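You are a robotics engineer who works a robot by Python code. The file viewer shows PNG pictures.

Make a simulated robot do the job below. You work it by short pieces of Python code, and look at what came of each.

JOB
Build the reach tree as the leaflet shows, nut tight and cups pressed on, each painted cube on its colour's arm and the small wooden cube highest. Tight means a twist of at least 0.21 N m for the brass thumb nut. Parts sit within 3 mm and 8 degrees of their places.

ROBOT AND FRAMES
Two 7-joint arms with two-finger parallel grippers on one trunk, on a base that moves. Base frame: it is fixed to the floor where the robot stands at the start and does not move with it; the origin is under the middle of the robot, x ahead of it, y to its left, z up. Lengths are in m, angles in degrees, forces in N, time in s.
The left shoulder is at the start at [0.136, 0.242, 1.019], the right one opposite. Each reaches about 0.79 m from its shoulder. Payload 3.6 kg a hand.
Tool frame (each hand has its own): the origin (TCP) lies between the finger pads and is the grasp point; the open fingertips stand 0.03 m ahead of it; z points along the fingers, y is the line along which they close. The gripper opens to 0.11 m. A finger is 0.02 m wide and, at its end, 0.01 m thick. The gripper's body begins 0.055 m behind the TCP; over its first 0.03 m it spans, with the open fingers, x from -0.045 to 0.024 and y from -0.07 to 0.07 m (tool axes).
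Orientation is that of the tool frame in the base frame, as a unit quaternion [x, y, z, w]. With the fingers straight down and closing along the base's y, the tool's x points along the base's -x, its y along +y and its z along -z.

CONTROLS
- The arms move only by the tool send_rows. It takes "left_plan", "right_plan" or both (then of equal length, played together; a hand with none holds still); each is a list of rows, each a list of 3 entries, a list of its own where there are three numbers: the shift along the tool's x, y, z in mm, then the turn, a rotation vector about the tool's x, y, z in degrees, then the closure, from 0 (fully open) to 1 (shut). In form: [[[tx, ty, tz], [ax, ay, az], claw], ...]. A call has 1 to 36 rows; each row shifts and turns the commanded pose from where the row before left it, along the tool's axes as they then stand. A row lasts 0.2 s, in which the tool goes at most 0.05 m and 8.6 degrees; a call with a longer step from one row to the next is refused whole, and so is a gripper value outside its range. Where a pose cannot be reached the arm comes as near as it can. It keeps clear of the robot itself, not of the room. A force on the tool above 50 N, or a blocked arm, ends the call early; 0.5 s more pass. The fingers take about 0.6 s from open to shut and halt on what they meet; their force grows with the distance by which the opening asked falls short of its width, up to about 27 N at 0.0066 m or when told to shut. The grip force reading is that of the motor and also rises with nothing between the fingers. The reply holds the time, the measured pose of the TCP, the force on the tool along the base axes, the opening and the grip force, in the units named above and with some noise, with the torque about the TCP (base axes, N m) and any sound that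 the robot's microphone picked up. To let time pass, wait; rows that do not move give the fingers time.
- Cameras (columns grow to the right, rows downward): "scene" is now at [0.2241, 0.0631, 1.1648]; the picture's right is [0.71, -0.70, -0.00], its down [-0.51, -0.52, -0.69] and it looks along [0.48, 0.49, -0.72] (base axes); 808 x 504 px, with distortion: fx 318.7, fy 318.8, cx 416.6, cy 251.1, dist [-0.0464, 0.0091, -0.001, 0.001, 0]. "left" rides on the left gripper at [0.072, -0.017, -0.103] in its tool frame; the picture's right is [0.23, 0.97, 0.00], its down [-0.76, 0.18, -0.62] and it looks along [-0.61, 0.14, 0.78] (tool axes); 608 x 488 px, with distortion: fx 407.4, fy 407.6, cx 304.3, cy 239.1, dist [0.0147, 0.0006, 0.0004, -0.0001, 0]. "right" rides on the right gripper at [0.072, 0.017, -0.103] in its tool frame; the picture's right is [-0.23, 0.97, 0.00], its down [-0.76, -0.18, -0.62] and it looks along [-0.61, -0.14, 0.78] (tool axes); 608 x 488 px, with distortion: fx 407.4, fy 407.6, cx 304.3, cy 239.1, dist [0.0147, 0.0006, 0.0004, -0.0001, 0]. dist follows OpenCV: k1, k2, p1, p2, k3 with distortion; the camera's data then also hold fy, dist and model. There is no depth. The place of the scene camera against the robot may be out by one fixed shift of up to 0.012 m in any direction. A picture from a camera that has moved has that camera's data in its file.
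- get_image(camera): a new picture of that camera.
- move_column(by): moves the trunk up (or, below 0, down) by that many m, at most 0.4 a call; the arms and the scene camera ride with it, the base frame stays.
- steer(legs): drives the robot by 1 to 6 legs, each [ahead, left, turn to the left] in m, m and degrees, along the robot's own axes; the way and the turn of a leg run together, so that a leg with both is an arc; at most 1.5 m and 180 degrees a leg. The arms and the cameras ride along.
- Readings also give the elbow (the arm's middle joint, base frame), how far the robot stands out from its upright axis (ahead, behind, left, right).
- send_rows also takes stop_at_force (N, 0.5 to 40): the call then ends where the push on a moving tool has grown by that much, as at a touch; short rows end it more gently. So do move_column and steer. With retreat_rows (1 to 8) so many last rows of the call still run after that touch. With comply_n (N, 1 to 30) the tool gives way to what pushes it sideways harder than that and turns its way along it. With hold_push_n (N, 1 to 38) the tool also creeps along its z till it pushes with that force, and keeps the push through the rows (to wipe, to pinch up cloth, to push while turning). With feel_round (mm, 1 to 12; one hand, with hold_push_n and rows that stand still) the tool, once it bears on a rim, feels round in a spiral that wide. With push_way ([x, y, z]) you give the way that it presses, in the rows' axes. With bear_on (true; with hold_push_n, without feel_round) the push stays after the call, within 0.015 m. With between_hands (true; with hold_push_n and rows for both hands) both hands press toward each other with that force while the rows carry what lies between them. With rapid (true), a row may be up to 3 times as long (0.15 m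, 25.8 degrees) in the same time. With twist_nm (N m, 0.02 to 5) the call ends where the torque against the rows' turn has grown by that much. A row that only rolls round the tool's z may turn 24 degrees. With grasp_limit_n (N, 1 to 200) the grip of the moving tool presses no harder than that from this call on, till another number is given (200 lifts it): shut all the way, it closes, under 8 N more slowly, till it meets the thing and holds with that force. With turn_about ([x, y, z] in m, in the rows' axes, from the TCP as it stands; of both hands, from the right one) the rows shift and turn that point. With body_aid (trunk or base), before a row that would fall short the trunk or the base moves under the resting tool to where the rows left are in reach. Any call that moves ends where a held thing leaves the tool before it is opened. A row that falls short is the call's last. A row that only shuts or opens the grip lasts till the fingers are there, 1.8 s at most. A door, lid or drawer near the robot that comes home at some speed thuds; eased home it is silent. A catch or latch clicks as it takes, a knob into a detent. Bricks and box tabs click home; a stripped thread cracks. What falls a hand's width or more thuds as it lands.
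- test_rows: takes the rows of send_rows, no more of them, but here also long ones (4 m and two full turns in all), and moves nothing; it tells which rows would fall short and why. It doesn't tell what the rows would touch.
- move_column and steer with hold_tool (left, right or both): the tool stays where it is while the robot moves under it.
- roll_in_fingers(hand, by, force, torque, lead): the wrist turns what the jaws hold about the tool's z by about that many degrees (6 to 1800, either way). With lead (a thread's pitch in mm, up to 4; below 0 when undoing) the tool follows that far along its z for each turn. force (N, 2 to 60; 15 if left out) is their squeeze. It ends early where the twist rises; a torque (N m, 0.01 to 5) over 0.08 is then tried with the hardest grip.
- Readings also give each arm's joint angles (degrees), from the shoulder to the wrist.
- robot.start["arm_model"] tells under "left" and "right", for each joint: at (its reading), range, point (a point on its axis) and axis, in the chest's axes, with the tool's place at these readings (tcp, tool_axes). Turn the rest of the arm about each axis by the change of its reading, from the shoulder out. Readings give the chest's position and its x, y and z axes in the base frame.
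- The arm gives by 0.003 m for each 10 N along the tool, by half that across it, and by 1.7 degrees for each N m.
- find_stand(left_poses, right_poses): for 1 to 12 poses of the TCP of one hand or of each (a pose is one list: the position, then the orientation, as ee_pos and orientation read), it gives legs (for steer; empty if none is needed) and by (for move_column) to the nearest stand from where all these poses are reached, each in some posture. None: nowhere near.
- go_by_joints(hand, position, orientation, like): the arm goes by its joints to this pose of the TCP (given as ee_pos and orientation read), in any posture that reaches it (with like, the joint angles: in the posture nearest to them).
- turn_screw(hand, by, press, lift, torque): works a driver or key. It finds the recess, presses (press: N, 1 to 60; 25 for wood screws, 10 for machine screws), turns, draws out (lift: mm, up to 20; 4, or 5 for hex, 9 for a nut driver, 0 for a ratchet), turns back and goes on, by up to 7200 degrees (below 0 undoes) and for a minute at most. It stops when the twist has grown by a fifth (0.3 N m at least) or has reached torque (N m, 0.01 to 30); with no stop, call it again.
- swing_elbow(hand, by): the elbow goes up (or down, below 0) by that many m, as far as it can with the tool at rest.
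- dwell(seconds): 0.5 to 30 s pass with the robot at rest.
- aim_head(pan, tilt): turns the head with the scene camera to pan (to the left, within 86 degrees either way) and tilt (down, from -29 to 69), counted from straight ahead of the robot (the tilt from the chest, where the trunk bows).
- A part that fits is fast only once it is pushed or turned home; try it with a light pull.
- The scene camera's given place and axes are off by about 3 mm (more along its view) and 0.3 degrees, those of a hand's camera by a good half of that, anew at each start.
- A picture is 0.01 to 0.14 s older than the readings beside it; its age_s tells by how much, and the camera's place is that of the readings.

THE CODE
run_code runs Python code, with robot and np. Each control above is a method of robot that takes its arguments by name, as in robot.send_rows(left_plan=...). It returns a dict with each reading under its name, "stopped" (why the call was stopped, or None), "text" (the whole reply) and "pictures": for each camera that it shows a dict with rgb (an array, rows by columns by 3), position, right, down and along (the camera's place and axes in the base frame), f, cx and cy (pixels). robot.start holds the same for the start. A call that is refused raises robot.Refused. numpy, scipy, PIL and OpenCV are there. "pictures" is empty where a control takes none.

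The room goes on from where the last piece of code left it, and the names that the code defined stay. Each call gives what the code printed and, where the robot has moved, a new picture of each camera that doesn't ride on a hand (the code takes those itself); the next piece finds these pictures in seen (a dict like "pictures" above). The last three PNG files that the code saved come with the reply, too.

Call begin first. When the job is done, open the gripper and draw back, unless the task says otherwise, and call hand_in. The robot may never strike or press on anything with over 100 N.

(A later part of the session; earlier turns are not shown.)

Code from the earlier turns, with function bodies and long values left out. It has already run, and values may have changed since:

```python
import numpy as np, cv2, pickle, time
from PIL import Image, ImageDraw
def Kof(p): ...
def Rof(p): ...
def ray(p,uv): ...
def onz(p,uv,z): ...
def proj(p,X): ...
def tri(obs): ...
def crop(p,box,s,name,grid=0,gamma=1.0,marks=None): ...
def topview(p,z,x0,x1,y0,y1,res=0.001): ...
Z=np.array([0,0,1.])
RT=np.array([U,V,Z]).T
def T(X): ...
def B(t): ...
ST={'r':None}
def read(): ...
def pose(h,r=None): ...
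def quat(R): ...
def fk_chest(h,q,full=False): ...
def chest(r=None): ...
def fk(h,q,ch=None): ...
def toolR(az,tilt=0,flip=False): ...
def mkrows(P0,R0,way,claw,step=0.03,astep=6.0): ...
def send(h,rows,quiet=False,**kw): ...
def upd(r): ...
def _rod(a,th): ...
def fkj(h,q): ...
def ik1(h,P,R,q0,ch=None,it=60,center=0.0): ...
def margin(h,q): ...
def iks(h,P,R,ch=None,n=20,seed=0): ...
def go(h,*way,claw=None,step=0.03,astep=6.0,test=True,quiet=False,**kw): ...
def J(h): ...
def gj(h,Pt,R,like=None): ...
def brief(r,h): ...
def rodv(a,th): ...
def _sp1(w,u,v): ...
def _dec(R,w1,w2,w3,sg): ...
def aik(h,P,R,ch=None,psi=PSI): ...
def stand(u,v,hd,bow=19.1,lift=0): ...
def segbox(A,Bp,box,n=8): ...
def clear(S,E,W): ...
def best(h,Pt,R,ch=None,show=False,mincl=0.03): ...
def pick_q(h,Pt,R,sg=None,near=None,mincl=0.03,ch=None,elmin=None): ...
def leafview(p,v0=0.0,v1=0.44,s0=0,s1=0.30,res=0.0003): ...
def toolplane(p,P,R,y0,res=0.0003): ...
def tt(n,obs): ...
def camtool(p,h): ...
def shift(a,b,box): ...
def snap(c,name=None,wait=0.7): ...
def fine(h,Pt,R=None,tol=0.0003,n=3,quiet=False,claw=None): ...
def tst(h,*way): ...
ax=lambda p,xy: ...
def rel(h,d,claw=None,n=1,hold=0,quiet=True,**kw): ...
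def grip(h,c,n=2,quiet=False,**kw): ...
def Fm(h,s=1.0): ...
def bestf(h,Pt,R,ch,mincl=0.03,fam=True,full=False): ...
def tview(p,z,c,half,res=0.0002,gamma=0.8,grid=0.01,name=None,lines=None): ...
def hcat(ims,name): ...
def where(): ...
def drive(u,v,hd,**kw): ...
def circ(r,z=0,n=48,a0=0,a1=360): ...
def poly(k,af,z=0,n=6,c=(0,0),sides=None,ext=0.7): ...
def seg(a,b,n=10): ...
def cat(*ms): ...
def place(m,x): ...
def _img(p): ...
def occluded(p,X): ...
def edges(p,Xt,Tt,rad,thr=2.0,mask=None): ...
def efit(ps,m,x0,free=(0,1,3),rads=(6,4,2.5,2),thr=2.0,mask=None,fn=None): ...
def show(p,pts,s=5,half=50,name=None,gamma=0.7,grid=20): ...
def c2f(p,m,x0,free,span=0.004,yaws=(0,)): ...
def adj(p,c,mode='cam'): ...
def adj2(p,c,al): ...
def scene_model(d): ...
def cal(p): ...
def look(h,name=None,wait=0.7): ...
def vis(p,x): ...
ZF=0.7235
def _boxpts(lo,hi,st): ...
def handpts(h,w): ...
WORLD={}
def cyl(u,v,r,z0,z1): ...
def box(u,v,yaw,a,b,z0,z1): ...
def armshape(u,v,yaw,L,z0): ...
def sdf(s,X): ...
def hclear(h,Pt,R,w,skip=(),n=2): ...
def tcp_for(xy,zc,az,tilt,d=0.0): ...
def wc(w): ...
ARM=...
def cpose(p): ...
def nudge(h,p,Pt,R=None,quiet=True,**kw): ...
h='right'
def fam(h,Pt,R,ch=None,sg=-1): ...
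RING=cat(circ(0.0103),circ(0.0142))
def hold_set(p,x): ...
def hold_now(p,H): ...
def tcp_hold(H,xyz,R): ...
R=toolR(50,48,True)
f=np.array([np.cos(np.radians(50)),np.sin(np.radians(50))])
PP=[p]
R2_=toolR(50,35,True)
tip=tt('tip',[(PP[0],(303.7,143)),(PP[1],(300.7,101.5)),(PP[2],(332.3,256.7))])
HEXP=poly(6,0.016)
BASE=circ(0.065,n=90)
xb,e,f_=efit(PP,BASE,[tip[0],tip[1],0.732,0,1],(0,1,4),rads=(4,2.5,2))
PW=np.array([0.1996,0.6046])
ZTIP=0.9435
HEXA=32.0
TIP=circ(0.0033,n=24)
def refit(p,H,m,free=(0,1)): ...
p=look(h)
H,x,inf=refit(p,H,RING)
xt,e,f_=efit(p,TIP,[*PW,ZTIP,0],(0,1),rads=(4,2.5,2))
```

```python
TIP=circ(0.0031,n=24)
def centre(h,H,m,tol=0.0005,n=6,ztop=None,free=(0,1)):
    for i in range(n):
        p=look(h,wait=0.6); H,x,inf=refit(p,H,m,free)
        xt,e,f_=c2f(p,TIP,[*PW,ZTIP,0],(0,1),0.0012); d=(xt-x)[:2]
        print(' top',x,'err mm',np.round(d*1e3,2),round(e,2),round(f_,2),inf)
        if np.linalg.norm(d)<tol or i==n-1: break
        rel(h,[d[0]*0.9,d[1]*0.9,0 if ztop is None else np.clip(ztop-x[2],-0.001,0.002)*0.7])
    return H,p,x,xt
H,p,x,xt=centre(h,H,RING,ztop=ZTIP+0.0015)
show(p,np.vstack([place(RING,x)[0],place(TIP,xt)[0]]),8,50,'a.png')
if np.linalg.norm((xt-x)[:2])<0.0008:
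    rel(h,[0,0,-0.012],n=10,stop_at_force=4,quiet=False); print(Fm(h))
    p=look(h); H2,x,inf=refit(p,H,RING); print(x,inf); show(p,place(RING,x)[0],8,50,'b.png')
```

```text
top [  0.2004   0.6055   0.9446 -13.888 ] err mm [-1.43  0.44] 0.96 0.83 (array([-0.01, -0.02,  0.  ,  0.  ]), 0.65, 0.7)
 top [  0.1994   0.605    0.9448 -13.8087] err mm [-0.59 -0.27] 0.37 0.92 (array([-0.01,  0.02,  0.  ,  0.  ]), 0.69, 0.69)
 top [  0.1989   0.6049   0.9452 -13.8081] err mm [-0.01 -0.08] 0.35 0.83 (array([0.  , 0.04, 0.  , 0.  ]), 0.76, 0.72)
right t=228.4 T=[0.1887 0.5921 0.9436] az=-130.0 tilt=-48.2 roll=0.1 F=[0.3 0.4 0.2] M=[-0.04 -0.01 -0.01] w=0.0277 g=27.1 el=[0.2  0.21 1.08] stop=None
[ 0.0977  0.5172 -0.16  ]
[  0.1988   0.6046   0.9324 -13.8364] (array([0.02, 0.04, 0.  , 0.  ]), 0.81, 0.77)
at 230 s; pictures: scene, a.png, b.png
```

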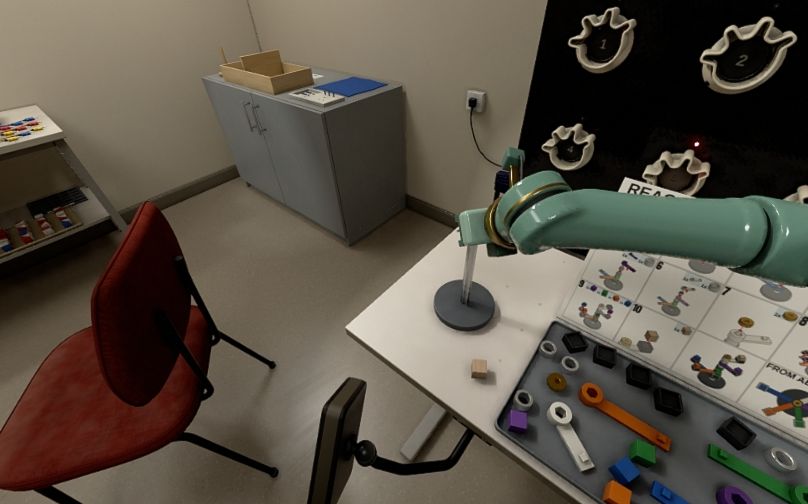

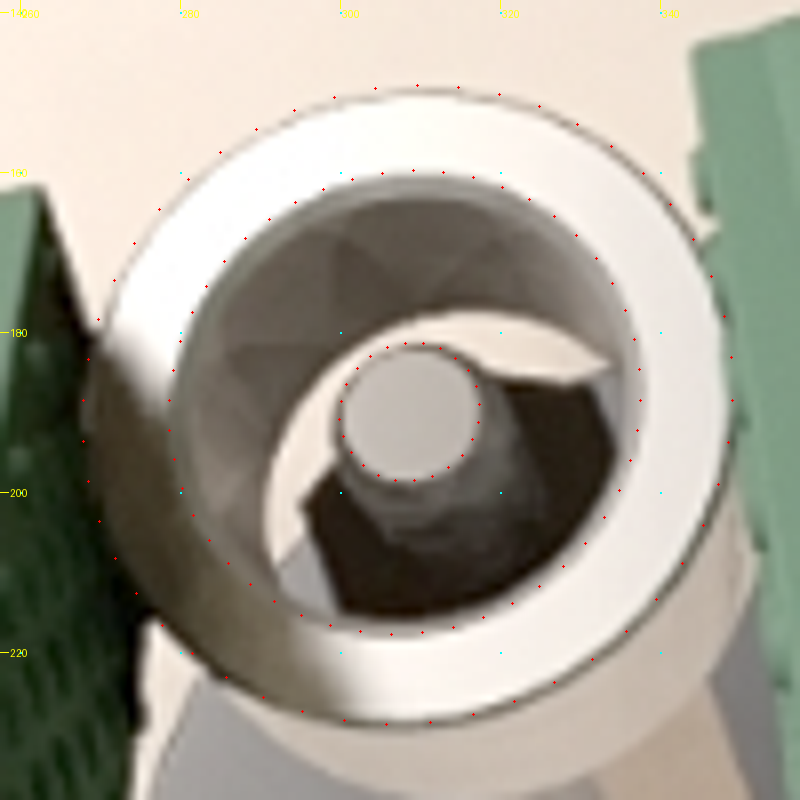

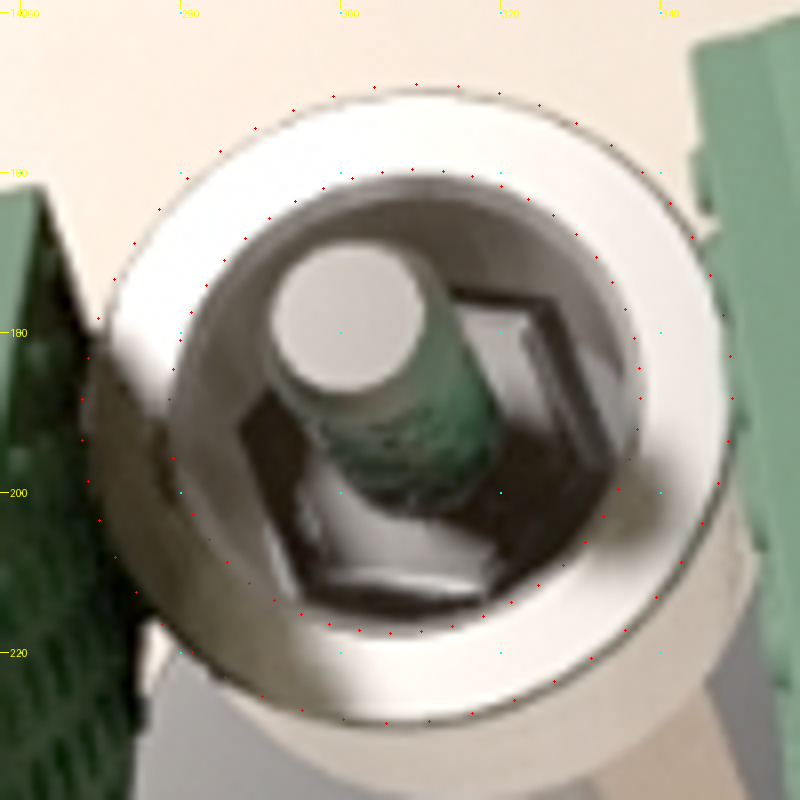

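```python
def armclear(h):
    r=ST['r']; P,R,pts=fk(h,r[h+'_joint angles']); return round(float(clear(pts[1],pts[3],pts[5])[0]),3)
def slide(h,H,zgoal,stage=0.04,fstop=4):
    for i in range(14):
        F=Fm(h,0.6); P,R=pose(h); z=(T(P)+RT.T@R@H['o'])[2]
        print(' z',round(z,4),'F',np.round(F,1),'xy',np.round((T(P)+RT.T@R@H['o'])[:2],4),'el',np.round(T(ST['r'][h+'_elbow']),2),armclear(h))
        if z<zgoal+0.0015: return True
        if F[2]>3 and np.linalg.norm(F[:2])<1.0: print('blocked'); return False
        if armclear(h)<0.035: print('elbow near'); return False
        lat=np.where(np.abs(F[:2])>0.6,F[:2]*0.00025,0); dz=min(stage,z-zgoal)
        if np.linalg.norm(lat)>0.0003: rel(h,[*lat,0])
        rel(h,[0,0,-dz],n=int(np.ceil(dz/0.004)),stop_at_force=fstop)
    return False
slide(h,H,0.750+0.005)
p=look(h); crop(p,(100,0,550,300),2.5,'a.png'); print(J(h))
```

```text
z 0.932 F [-0.3  0.  -0.7] xy [0.1986 0.6034] el [0.2  0.21 1.08] 0.116
right t=232.7 T=[0.1892 0.5918 0.9201] az=-130.0 tilt=-48.2 roll=0.1 F=[ 0.9  1.8 -0.3] M=[ 0.03 -0.05  0.02] w=0.0279 g=27.2 el=[0.2  0.21 1.07] stop=stopped in row 7 (right hand): the force on the tool changed by as much as was asked; the commanded pose now lies on the row's line, as far along as the tool got | stopped in row 7 (right hand): the force on the tool changed by as much as was asked; the commanded pose now lies on the row's line, as far along as the tool got
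 z 0.9088 F [ 0.8  1.4 -0.6] xy [0.1991 0.6031] el [0.2  0.21 1.07] 0.112
 z 0.8696 F [-1.1  0.  -0.8] xy [0.1997 0.6048] el [0.19 0.21 1.05] 0.108
right t=239.4 T=[0.1885 0.5949 0.8444] az=-130.2 tilt=-48.1 roll=0.1 F=[-0.4 -1.7 -0.7] M=[-0.03  0.   -0.02] w=0.0279 g=26.9 el=[0.19 0.21 1.03] stop=stopped in row 10 (right hand): the force on the tool changed by as much as was asked; the commanded pose now lies on the row's line, as far along as the tool got | stopped in row 10 (right hand): the force on the tool changed by as much as was asked; the commanded pose now lies on the row's line, as far along as the tool got
 z 0.8328 F [-1.  -3.4 -0.6] xy [0.1984 0.6062] el [0.19 0.21 1.03] 0.107
 z 0.7936 F [ 0.4 -0.1  0.2] xy [0.1978 0.6037] el [0.18 0.22 1.01] 0.11
right t=246.3 T=[0.1883 0.5935 0.7673] az=-129.9 tilt=-48.4 roll=-0.0 F=[ 0.  -0.9  2.3] M=[ 0.03 -0.05 -0.02] w=0.0279 g=27.2 el=[0.17 0.22 0.99] stop=stopped in row 10 (right hand): the force on the tool changed by as much as was asked; the commanded pose now lies on the row's line, as far along as the tool got | stopped in row 10 (right hand): the force on the tool changed by as much as was asked; the commanded pose now lies on the row's line, as far along as the tool got
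 z 0.7557 F [-0.1 -1.2  1.8] xy [0.1982 0.6049] el [0.17 0.22 0.99] 0.115
[ 77.2  40.3 -96.  101.6  32.6 -67.6 -76.7]
at 248 s; pictures: scene, a.png
```

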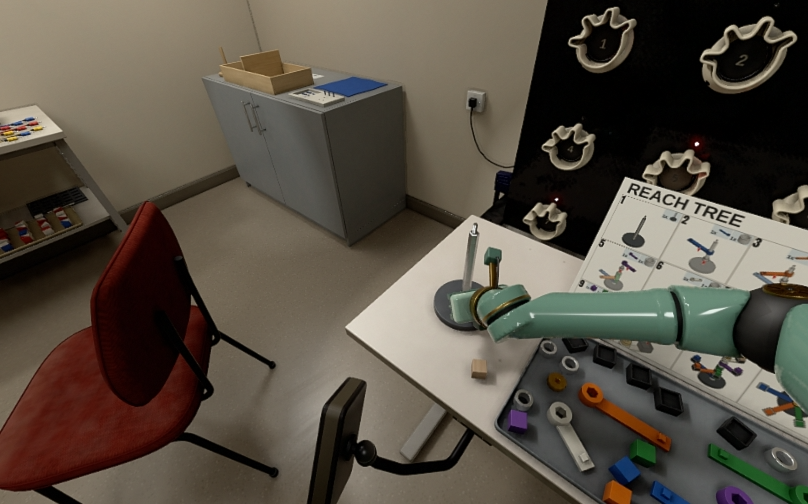

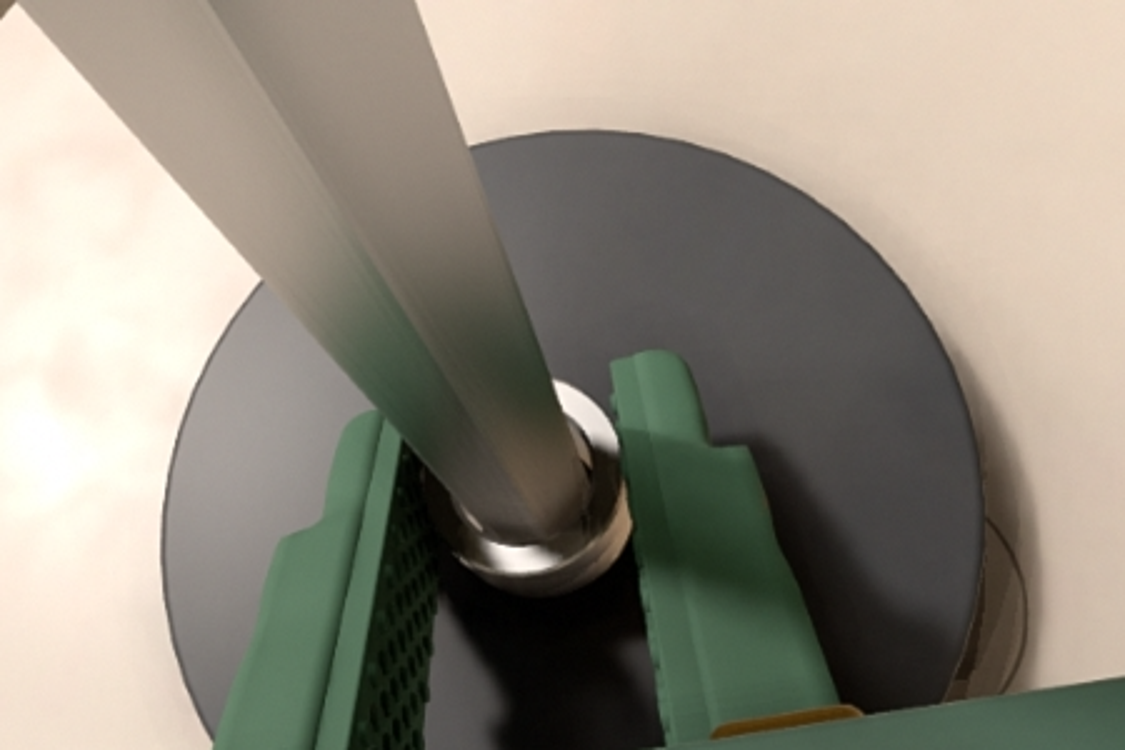

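```python
def fdir(az): return np.array([np.cos(np.radians(az)),np.sin(np.radians(az)),0])
grip(h,wc(0.046))
rel(h,-0.012*fdir(50)+[0,0,0.012],n=2); rel(h,-0.035*fdir(50)+[0,0,0.03],n=3,quiet=False)
p=look(h); 
xb,e,f_=efit(p,BASE,[*PW,0.737,0,1],(0,1,2),rads=(6,4,2.5,2)); print(xb,e,f_)
crop(p,(100,0,550,300),2.5,'a.png',marks=proj(p,B(np.vstack([place(BASE,xb)[0],place(circ(0.0142),np.r_[xb[:2],0.7555,0])[0]]))))
```

```text
right t=248.3 T=[0.1881 0.5937 0.7674] az=-129.8 tilt=-48.2 roll=-0.0 F=[-0.2  0.1  0.1] M=[-0.05 -0.01 -0.01] w=0.0458 g=0.1 el=[0.17 0.22 0.99] stop=None
right t=250.1 T=[0.1583 0.556  0.8114] az=-129.8 tilt=-48.2 roll=0.1 F=[1.  0.3 0.1] M=[0.   0.03 0.01] w=0.0458 g=0.0 el=[0.18 0.19 1.  ] stop=None
[0.1991 0.6059 0.7354 0.     1.    ] 0.3584567241567089 0.6333333333333333
at 251 s; pictures: scene, a.png
```

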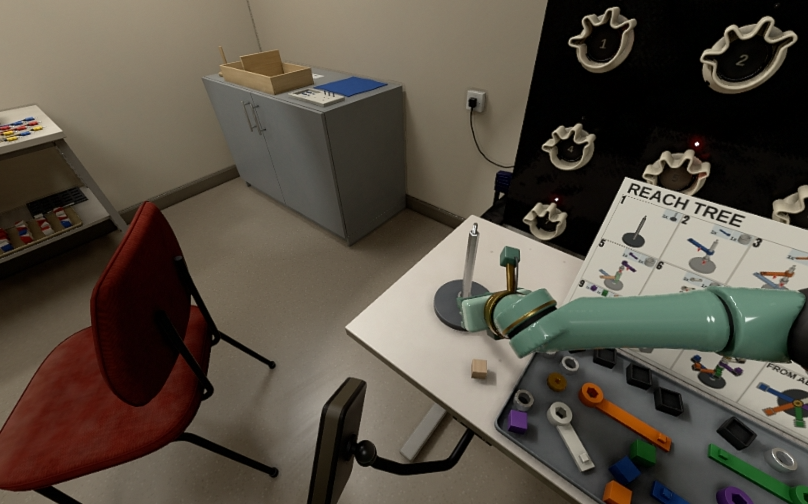

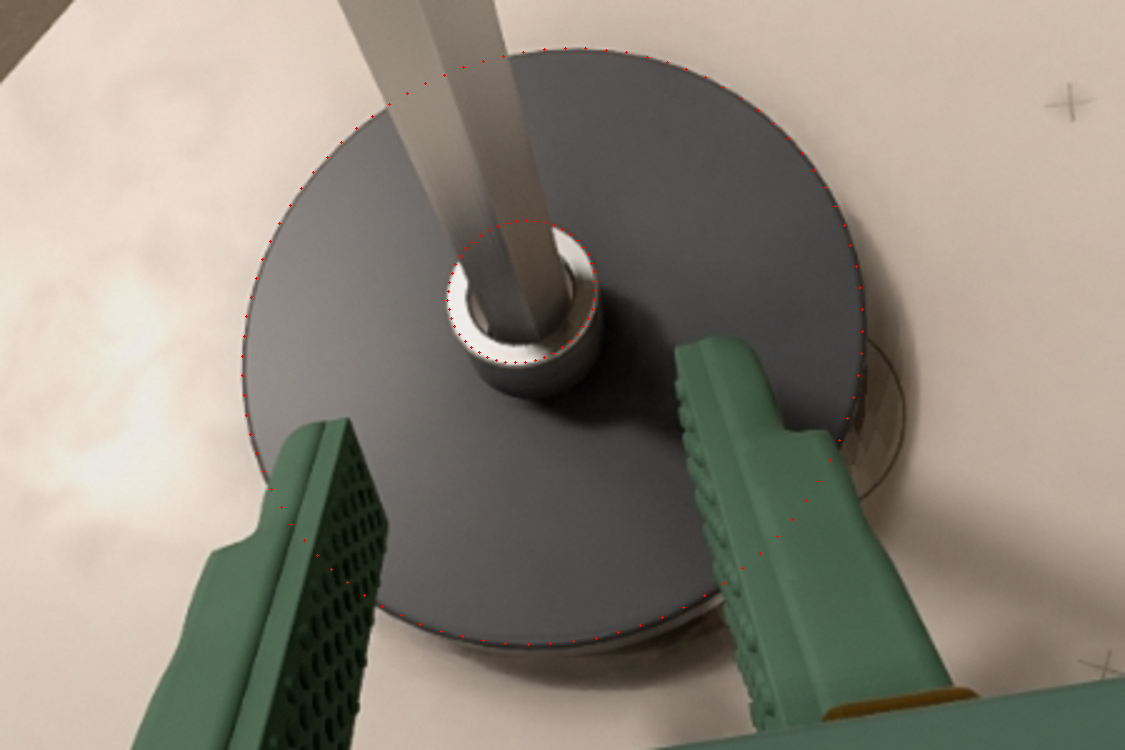

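```python
ZB=0.736; WORLD['base']=[cyl(*PW,0.065,0.72,ZB)]; WORLD['stack']=[cyl(*PW,0.0142,ZB,ZB+0.018)]
def brief(r,h):
    P,R=pose(h,r); Rt=RT.T@R
    az=np.degrees(np.arctan2(Rt[0,1],-Rt[1,1])); a=np.radians(az); tl=np.degrees(np.arctan2(Rt[0,2]*np.cos(a)+Rt[1,2]*np.sin(a),-Rt[2,2]))
    s=f"{h} t={r['t']} T={T(P)} azf={az:.1f} tilt={tl:.1f} roll={np.degrees(np.arcsin(Rt[2,1])):.1f} F={np.round(np.array(r.get(h+'_mean force',r[h+'_wrist_force']))@RT,1)} M={np.round(np.array(r[h+'_ft_torque'])@RT,2)} w={r[h+'_gripper_width']} g={r[h+'_finger_force']} el={np.round(T(r[h+'_elbow']),2)}"
    known=('t:','left_','right_','trunk travel','robot x','stands out','chest ','head pan','left joints allow','right joints allow')
    ex=[l.split('; the commanded pose')[0] for l in r['text'].split('\n') if not l.startswith(known)]
    print(s,*ex,sep=' | ')
def turn(hd):
    p,h0=where()
    if np.linalg.norm(p-[-0.358,0.28])>0.02: drive(-0.358,0.28,hd)
    else: drive(*p,hd)
    upd(robot.aim_head(pan=float(np.clip(25-hd,-30,45)),tilt=48))
go(h,([0.145,0.54,0.86],None),([0.13,0.52,1.0],toolR(50,45,True)))
for hd in (-15,-5,5):
    ch=stand(-0.358,0.28,hd,13.1,0.074)
    for az in (-10,5,20):
        Pt,R=tcp_for(ARM['blue'],ZF+0.008,az,45)
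        print(hd,az,hclear(h,Pt,R,0.046,('blue',)),bestf(h,Pt,R,ch,0.02,full=True),bestf(h,Pt+[0,0,0.08],R,ch,0.02))
for az in (55,70,85):
    for z in (0.762,0.97):
        Pt,R=tcp_for(PW,z,az,45); print(az,z,bestf(h,Pt,R,None,0.02,full=True),hclear(h,Pt,R,0.034,(('post','fing'),)))
```

```text
right t=252.7 T=[0.1293 0.5188 0.9989] azf=50.1 tilt=45.1 roll=-0.0 F=[-0.7  0.6 -0.6] M=[ 0.   -0.02 -0.02] w=0.0458 g=0.1 el=[0.2  0.17 1.11]
-15 -10 [(19.4, 'fing', 'purple'), (23.7, 'fing', 'rim')] (array([  90.,   24., -124.,  124.,   44., -102.,  -31.]), array([-0.08, -0.16,  1.02]), np.float64(0.13), np.float64(0.13)) 9
-15 5 [(20.8, 'fing', 'rim'), (25.8, 'fing', 'purple')] (array([  94.,   30., -128.,  126.,   29.,  -82.,  -47.]), array([-0.09, -0.18,  1.04]), np.float64(0.13), np.float64(0.13)) 7
-15 20 [(19.3, 'fing', 'rim'), (26.9, 'fing', 'purple')] (array([  94.,   38., -127.,  126.,   19.,  -61.,  -69.]), array([-0.12, -0.21,  1.05]), np.float64(0.13), np.float64(0.13)) 8
-5 -10 [(19.4, 'fing', 'purple'), (23.7, 'fing', 'rim')] (array([  93.,   32., -132.,  132.,   45., -108.,  -18.]), array([-0.02, -0.14,  1.04]), np.float64(0.13), np.float64(0.13)) 1
-5 5 [(20.8, 'fing', 'rim'), (25.8, 'fing', 'purple')] (array([  93.,   41., -133.,  134.,   26.,  -89.,  -39.]), array([-0.05, -0.18,  1.04]), np.float64(0.13), np.float64(0.13)) -1
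-5 20 [(19.3, 'fing', 'rim'), (26.9, 'fing', 'purple')] (array([  94.,   51., -133.,  133.,   13.,  -67.,  -62.]), array([-0.09, -0.21,  1.05]), np.float64(0.13), np.float64(0.13)) 0
5 -10 [(19.4, 'fing', 'purple'), (23.7, 'fing', 'rim')] (array([  92.,   43., -138.,  138.,   43., -115.,   -8.]), array([ 0.02, -0.13,  1.04]), np.float64(0.13), np.float64(0.13)) -1
5 5 [(20.8, 'fing', 'rim'), (25.8, 'fing', 'purple')] (array([  93.,   53., -140.,  140.,   21.,  -95.,  -32.]), array([-0.02, -0.17,  1.05]), np.float64(0.13), np.float64(0.13)) -1
5 20 [(19.3, 'fing', 'rim'), (26.9, 'fing', 'purple')] (array([  94.,   64., -140.,  139.,    5.,  -71.,  -56.]), array([-0.06, -0.21,  1.06]), np.float64(0.13), np.float64(0.13)) -1
55 0.762 (array([  86.,   43., -101.,  104.,   41.,  -62.,  -84.]), array([0.19, 0.22, 1.02]), np.float64(0.11), np.float64(0.02)) [(7.4, 'cam', 'post'), (8.5, 'fing', 'stack')]
55 0.97 (array([ 128.,   44., -116.,  114.,   77.,  -65.,  -88.]), array([0.18, 0.21, 1.2 ]), np.float64(0.2), np.float64(0.1)) [(101.0, 'body', 'post'), (162.4, 'body', 'leaf')]
70 0.762 (array([  84.,   47.,  -98.,  102.,   45.,  -45., -110.]), array([0.19, 0.2 , 1.02]), np.float64(0.1), np.float64(0.03)) [(7.4, 'cam', 'post'), (8.5, 'fing', 'stack')]
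70 0.97 (array([ 123.,   50., -109.,  112.,   82.,  -55., -116.]), array([0.19, 0.18, 1.17]), np.float64(0.17), np.float64(0.1)) [(101.0, 'body', 'post'), (145.1, 'body', 'leaf')]
85 0.762 (array([  82.,   49.,  -93.,   97.,   66.,  -34., -150.]), array([0.19, 0.18, 1.02]), np.float64(0.09), np.float64(0.05)) [(7.4, 'cam', 'post'), (8.5, 'fing', 'stack')]
85 0.97 (array([ 121.,   53., -108.,  106.,   98.,  -46., -149.]), array([0.19, 0.17, 1.16]), np.float64(0.16), np.float64(0.1)) [(101.0, 'body', 'post'), (125.8, 'body', 'leaf')]
at 253 s; pictures: scene
```

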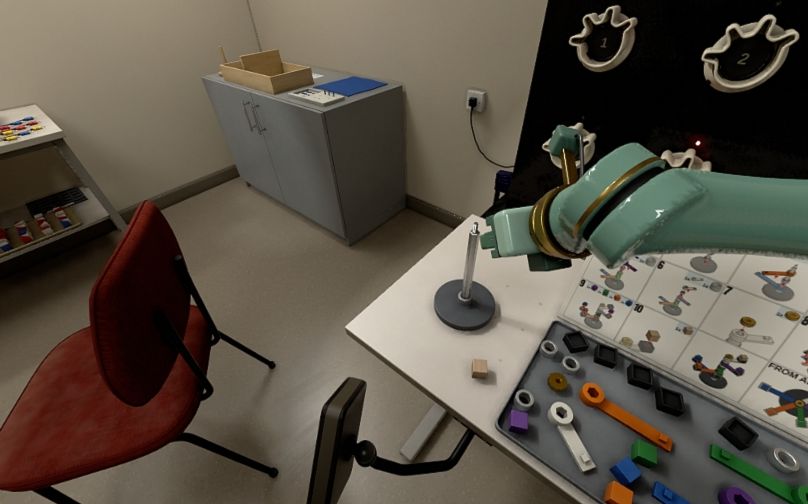

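```python
def drive_to(u,v,hd):
    drive(u,v,hd); upd(robot.aim_head(pan=float(np.clip(25-hd,-30,45)),tilt=48))
drive_to(-0.43,0.25,-10); brief(ST['r'],h)
def armmodel(L,full=True):
    ms=[circ(0.0168,0,40),poly(6,0.0178,0,4)]
    if full: ms+=[seg([0.022,s*0.0105,-0.0148],[L+0.008,s*0.0105,-0.0148],14) for s in (1,-1)]
    return cat(*ms)
def approach(h,x,m,az,tl,zc,w,free=(0,1),pre=(),d=0.0):
    Pt,R=tcp_for(x,zc,az,tl,d)
    go(h,*pre,(Pt+[0,0,0.055],R),claw=wc(w)); print(J(h))
    p=look(h); x,e,f=c2f(p,m,x,free,0.002); print(' fit',x,round(e,2),round(f,2))
    Pt,R=tcp_for(x,zc,az,tl,d); nudge(h,p,Pt+[0,0,0.02],R)
    p=look(h); x,e,f=efit(p,m,x,free); Pt,R=tcp_for(x,zc,az,tl,d); print(' fit',x,round(e,2),round(f,2),'off',np.round((cpose(p)[0]-Pt)*1e3,1))
    return p,x,Pt,R
MB=armmodel(0.125)
p,x,Pt,R=approach(h,np.array([0.0665,0.078,0.7437,86.7]),MB,5,47,ZF+0.008,0.048,(0,1,3))
crop(p,(0,0,608,300),2.5,'a.png',marks=proj(p,B(place(MB,x)[0])))
```

```text
drive (array([-0.4299,  0.2555]), -10.9) None [0.541, 0.321, 0.695, 0.539] []
right t=257.8 T=[ 0.039  -0.0205  0.9997] azf=-6.2 tilt=45.2 roll=-0.0 F=[ 1.   0.5 -0.2] M=[-0.06  0.02  0.03] w=0.0458 g=0.0 el=[-0.21 -0.27  1.11]
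right t=259.7 T=[0.05   0.0759 0.8155] azf=4.9 tilt=46.8 roll=-0.2 F=[ 0.  -0.1 -0.6] M=[-0.03 -0.02  0.  ] w=0.0478 g=0.0 el=[-0.17 -0.21  0.99]
[ 78.1  37.4 -96.1 123.8  40.3 -87.4 -71.4]
 fit [ 0.0666  0.0777  0.7437 86.927 ] 0.5 0.65
 fit [ 0.0663  0.0766  0.7437 86.9713] 0.58 0.71 off [-0.1  0.9 18.3]
at 262 s; pictures: scene, a.png
```

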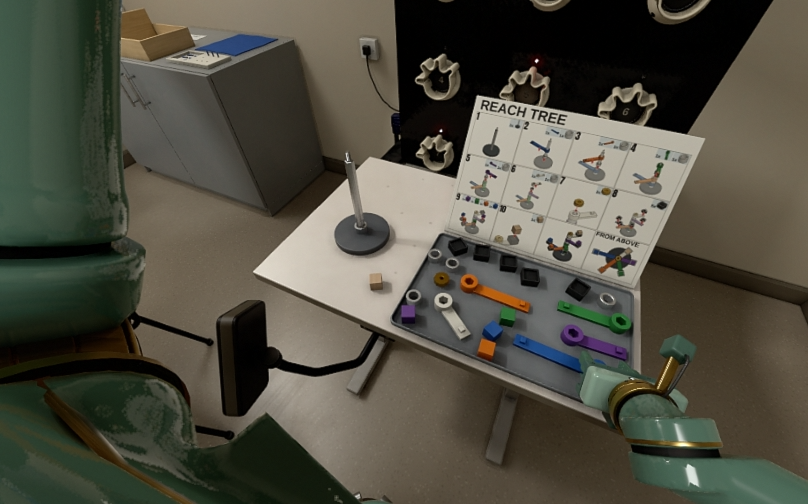

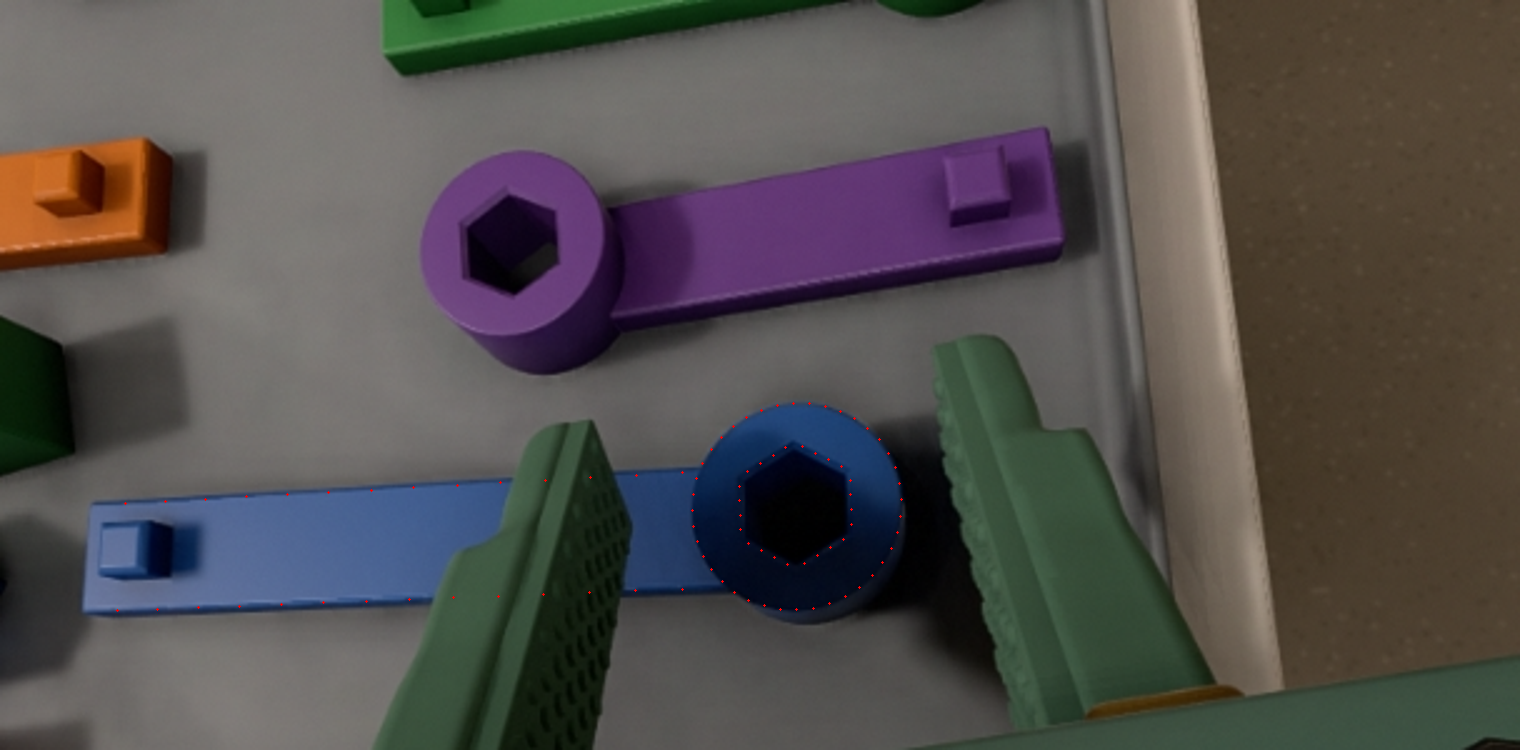

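```python
def corner_z(h):
    P,R=pose(h); return (T(P)+RT.T@R@np.array([-0.01,0,0.03]))[2]
r=nudge(h,p,Pt-[0,0,0.004],R,step=0.002,stop_at_force=2.5,quiet=False)
print(Fm(h,0.6),corner_z(h))
rel(h,[0,0,0.0018]); print(Fm(h,0.6),corner_z(h))
p=look(h); x,e,f=efit(p,MB,x,(0,1,3)); print(x,e,f,(cpose(p)[0]-tcp_for(x,ZF+0.008,5,47)[0])*1e3)
crop(p,(0,0,608,300),2.5,'a.png',marks=proj(p,B(place(MB,x)[0])))
```

```text
right t=265.0 T=[0.0524 0.0766 0.7605] azf=4.9 tilt=47.0 roll=0.2 F=[-0.3  0.6  0. ] M=[ 0.    0.01 -0.02] w=0.0478 g=0.2 el=[-0.18 -0.2   0.97] | stopped in row 11 (right hand): the force on the tool changed by as much as was asked
[-0.081   0.1812  0.31  ] 0.732336234316311
[-0.1142  0.0864  0.06  ] 0.7343523962618914
[ 0.0673  0.077   0.7437 86.9001] 0.5658837735214338 0.6739130434782609 [ 0.2186 -0.0193  2.7538]
at 267 s; pictures: scene, a.png
```

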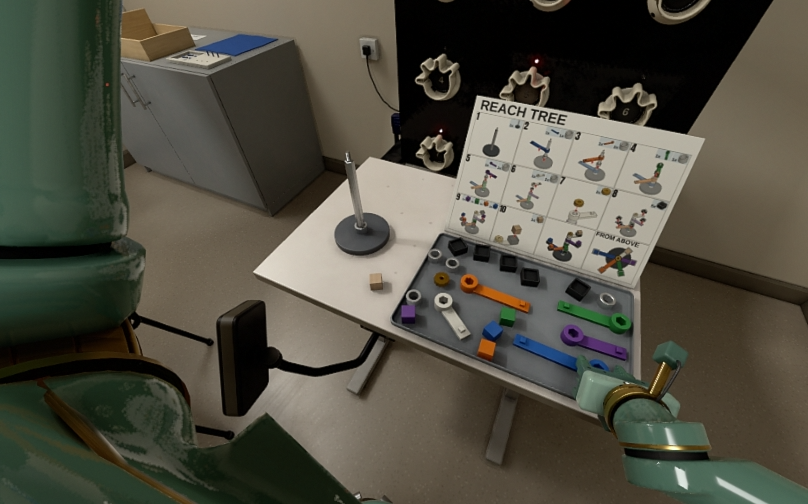

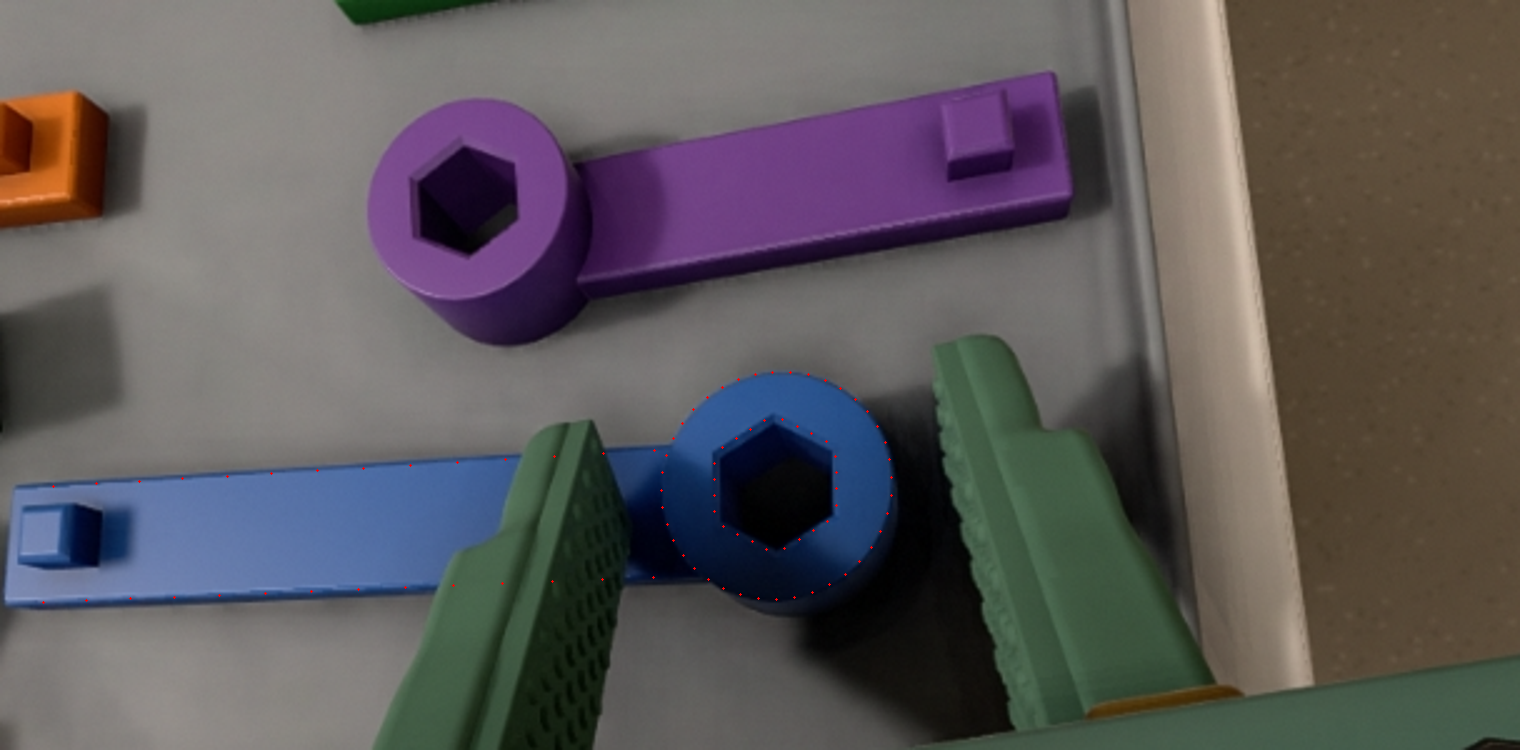

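```python
rel(h,[0,0,-0.007],n=7,stop_at_force=3.5,quiet=False); print(Fm(h,0.6),corner_z(h))
rel(h,[0,0,0.001]); print(Fm(h,0.6),corner_z(h))
grip(h,1.0)
p=look(h); x,e,f=efit(p,MB,x,(0,1,3)); print(x,e,f); H=hold_set(p,x); print(H['o']); pg=p
rel(h,[0,0,0.012],n=3); rel(h,[0,0,0.04],n=4,quiet=False)
p=look(h); x0=hold_now(p,H); H,x,inf=refit(p,H,MB,(0,1,3)); print(x,inf,Fm(h))
Image.fromarray(np.vstack([np.array(crop(pg,(0,110,450,280),3,None)),np.array(crop(p,(0,110,450,280),3,None,marks=proj(p,B(place(MB,x0)[0]))))])).save('a.png')
```

```text
right t=269.0 T=[0.0513 0.0747 0.7605] azf=4.9 tilt=46.9 roll=0.1 F=[ 0.5 -0.3  2.4] M=[ 0.06 -0.01 -0.04] w=0.0478 g=0.1 el=[-0.18 -0.2   0.97] | stopped in row 5 (right hand): the force on the tool changed by as much as was asked
[0.14   0.4423 2.15  ] 0.7327125157782503
[-0.0441  0.142   0.05  ] 0.7332024546379939
right t=271.3 T=[0.0518 0.0755 0.7601] azf=4.9 tilt=47.2 roll=0.3 F=[ 0.1 -0.1  0.6] M=[ 0.01 -0.05  0.01] w=0.0328 g=26.8 el=[-0.18 -0.2   0.97]
[ 0.0672  0.0768  0.7437 86.8899] 0.5905405107806372 0.5978260869565217
[-0.0021  0.0002  0.0232]
right t=274.2 T=[0.0508 0.0753 0.8113] azf=5.0 tilt=46.9 roll=0.2 F=[ 0.1 -0.5 -1.2] M=[-0.01 -0.03 -0.02] w=0.0328 g=26.5 el=[-0.17 -0.21  0.99]
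[ 0.0667  0.0771  0.7956 86.8469] (array([-0.02, -0.1 ,  0.  , -0.08]), 0.75, 0.57) [-0.1443 -0.1203 -0.52  ]
at 276 s; pictures: scene, a.png
```

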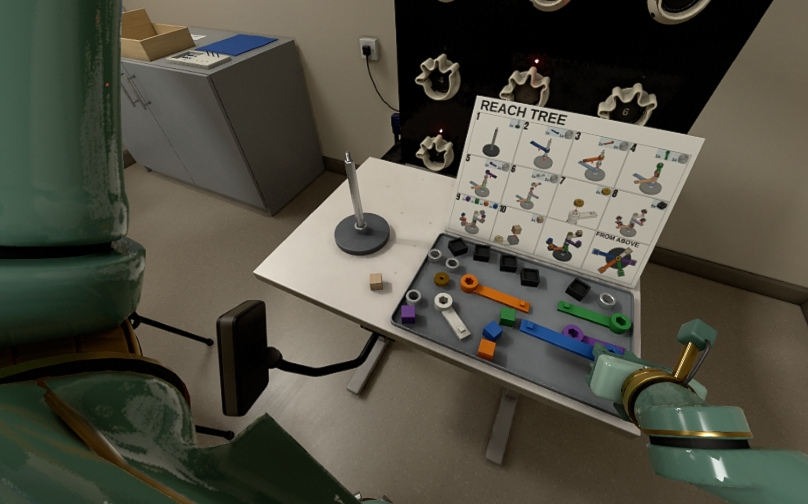

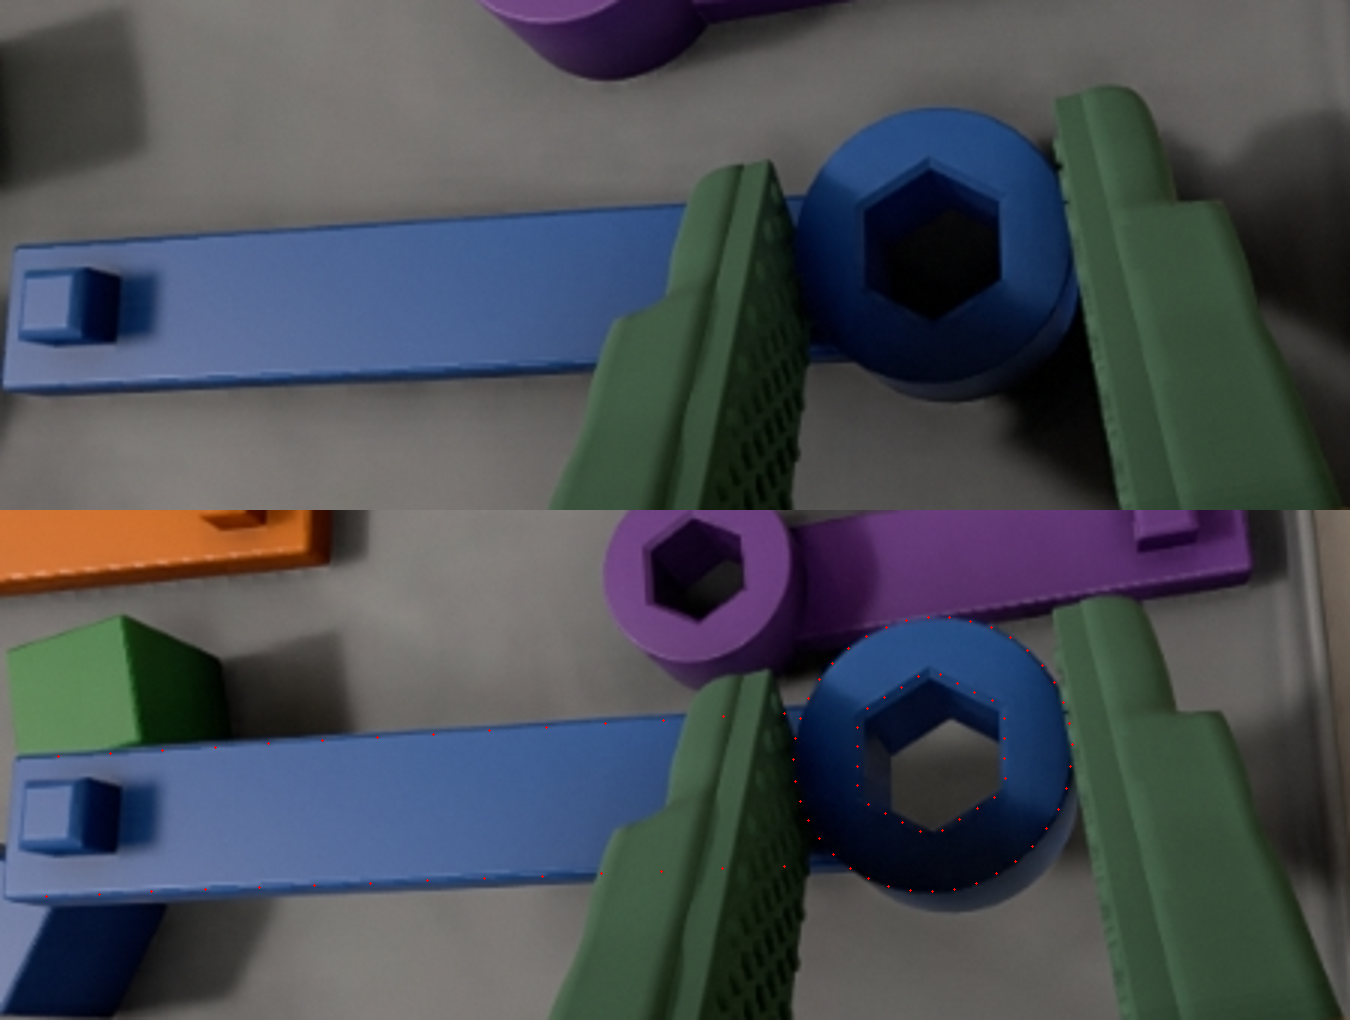

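```python
del WORLD['blue']
def armmodel(L):
    return cat(circ(0.0167,0,40),poly(6,0.0178,0,4),*[seg([0.022,s*0.0100,-0.012],[L+0.008,s*0.0100,-0.012],14) for s in (1,-1)])
MB=armmodel(0.125)
go(h,([0.07,0.07,0.92],None),([0.09,0.03,1.02],toolR(5,47,True))); print(J(h))
drive_to(-0.358,0.28,45); brief(ST['r'],h)
def R_for(H,yaw,tl):
    """hand orientation that gives the held thing this yaw, level"""
    return RT@_rod(Z,np.radians(yaw))@H['R'].T
R=R_for(H,HEXA+120,47)
go(h,(tcp_hold(H,np.r_[PW,0.99],R),R),(tcp_hold(H,np.r_[PW,0.975],R),R)); print(J(h))
p=look(h); H,x,inf=refit(p,H,MB,(0,1,3)); print(x,inf)
xt,e,f_=c2f(p,TIP,[*PW,ZTIP,0],(0,1),0.0012); print(xt,e,f_)
show(p,np.vstack([place(cat(circ(0.0167),poly(6,0.0178)),x)[0],place(TIP,xt)[0]]),7,60,'a.png')
```

```text
right t=277.9 T=[0.0876 0.0296 1.0192] azf=5.0 tilt=47.2 roll=-0.3 F=[-0.4 -0.5 -1.1] M=[-0.03  0.01  0.01] w=0.0328 g=27.2 el=[-0.17 -0.24  1.11]
[102.2  44.7 -79.9 125.6  80.  -92.9 -85.2]
drive (array([-0.3565,  0.2786]), 46.0) None [0.584, 0.323, 0.695, 0.507] []
right t=283.6 T=[0.1163 0.5878 1.0197] azf=62.0 tilt=47.2 roll=-0.4 F=[ 0.3 -0.8 -1.4] M=[-0.03 -0.03  0.  ] w=0.0328 g=27.0 el=[0.2  0.22 1.11]
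right t=284.7 T=[0.1934 0.5884 0.9929] azf=70.3 tilt=47.1 roll=0.3 F=[-0.4  0.7 -0.9] M=[-0.04 -0.01  0.02] w=0.0328 g=27.4 el=[0.2  0.18 1.08]
[  94.6   52.4  -76.1  114.    78.3  -72.4 -117.8]
[  0.1998   0.6037   0.977  152.1453] (array([-0.08,  0.25,  0.  ,  0.09]), 0.67, 0.63)
[0.1985 0.6051 0.9435 0.    ] 0.4813122522940571 0.625
at 285 s; pictures: scene, a.png
```

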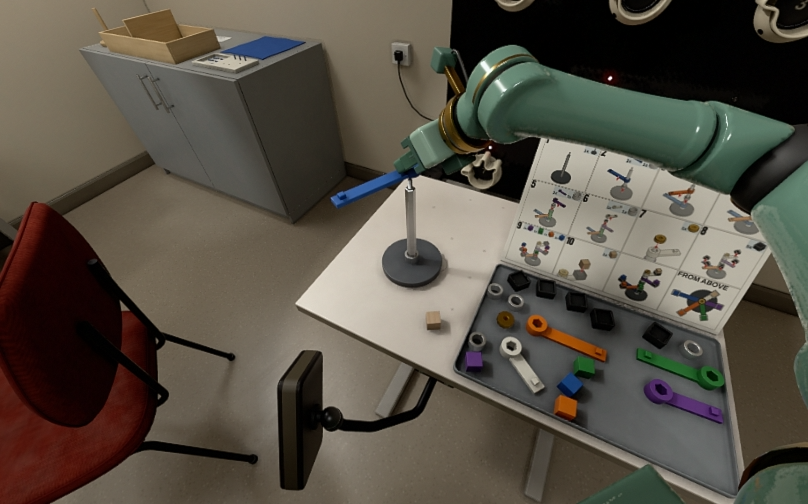

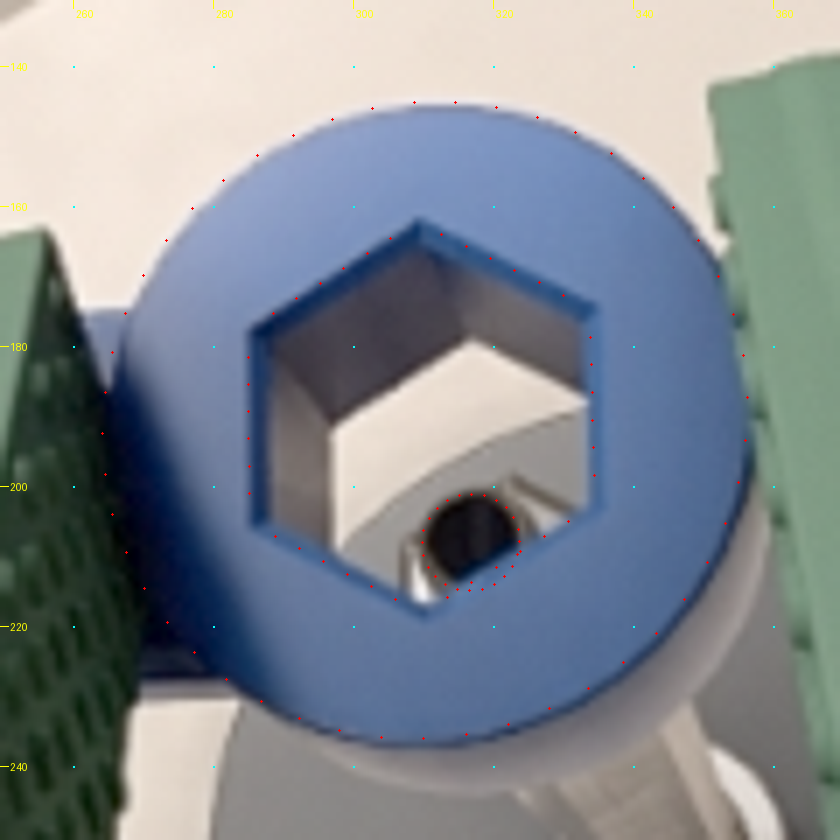

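```python
def armmodel(L):
    return cat(circ(0.0166,0,40),poly(6,0.0183,0,5),poly(6,0.0168,-0.0008,3),*[seg([0.022,s*0.0100,-0.012],[L+0.008,s*0.0100,-0.012],10) for s in (1,-1)])
MB=armmodel(0.125); HUBTOP=cat(circ(0.0166),poly(6,0.0183))
H,x,inf=refit(p,H,MB,(0,1,3)); print(x,inf)
R=R_for(H,HEXA+120,47)
nudge(h,p,tcp_hold(H,np.r_[xt[:2],ZTIP+0.004],R),R,step=0.006,stop_at_force=3.5,quiet=False)
H,p,x,xt=centre(h,H,MB,ztop=ZTIP+0.0035,free=(0,1,3))
show(p,np.vstack([place(HUBTOP,x)[0],place(TIP,xt)[0]]),7,60,'a.png')
```

```text
[  0.2      0.6035   0.977  152.0695] (array([ 0.17, -0.19,  0.  , -0.08]), 0.39, 0.72)
right t=287.0 T=[0.1916 0.5913 0.9616] azf=70.2 tilt=47.1 roll=0.1 F=[-1.   0.4 -0.2] M=[ 0.   -0.01 -0.01] w=0.0328 g=27.6 el=[0.2  0.17 1.07]
 top [  0.1979   0.6058   0.9461 152.1076] err mm [ 0.68 -0.77] 0.13 0.79 (array([-0.  ,  0.04,  0.  ,  0.03]), 0.44, 0.63)
 top [  0.199    0.6054   0.9466 152.032 ] err mm [-0.24 -0.28] 0.11 0.92 (array([ 0.03, -0.  ,  0.  , -0.  ]), 0.38, 0.58)
at 289 s; pictures: scene, a.png
```

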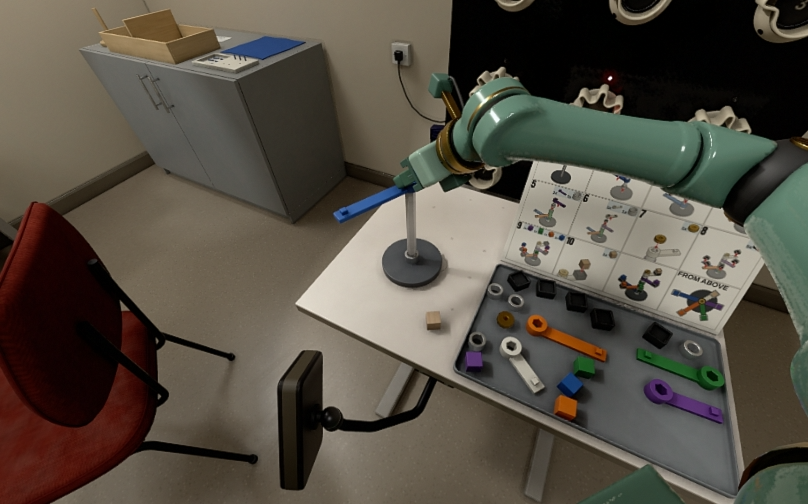

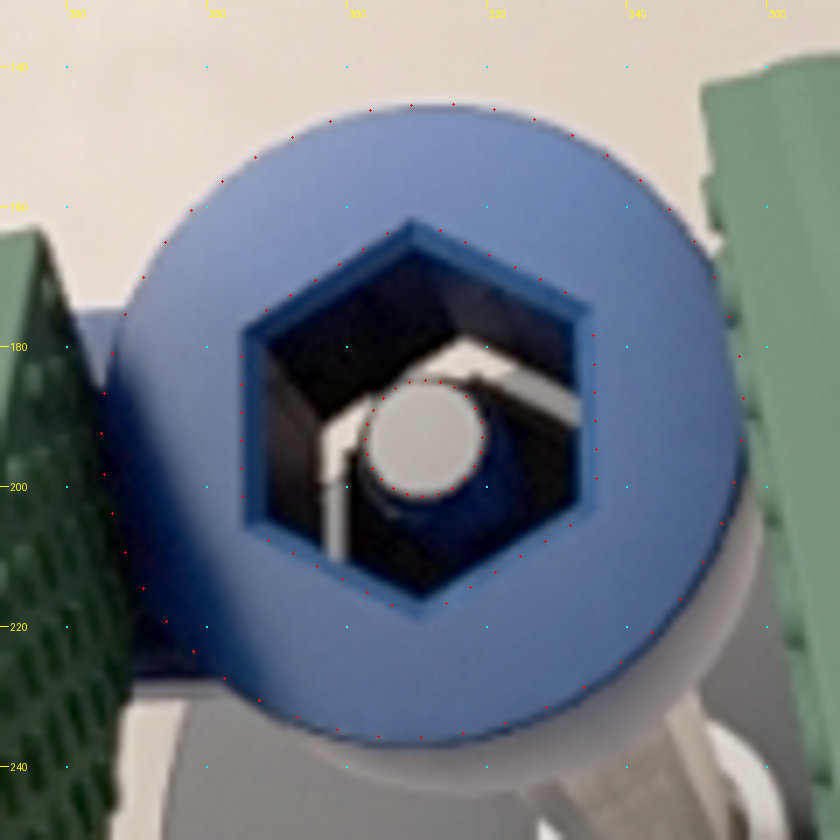

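```python
rel(h,[0,0,-0.016],n=12,stop_at_force=4,quiet=False); print(Fm(h))
p=look(h); H2,x,inf=refit(p,H,MB,(0,1,3)); print(x,inf); show(p,place(HUBTOP,x)[0],7,60,'a.png')
```

```text
right t=291.3 T=[0.1926 0.5896 0.9484] azf=70.3 tilt=47.1 roll=0.2 F=[-1.7 -0.9  0. ] M=[-0.03 -0.01 -0.02] w=0.0328 g=26.4 el=[0.2  0.18 1.06]
[-0.9843 -1.3064 -0.43  ]
[  0.1978   0.6051   0.9311 152.1059] (array([-0.05,  0.01,  0.  ,  0.03]), 0.45, 0.65)
at 293 s; pictures: scene, a.png
```

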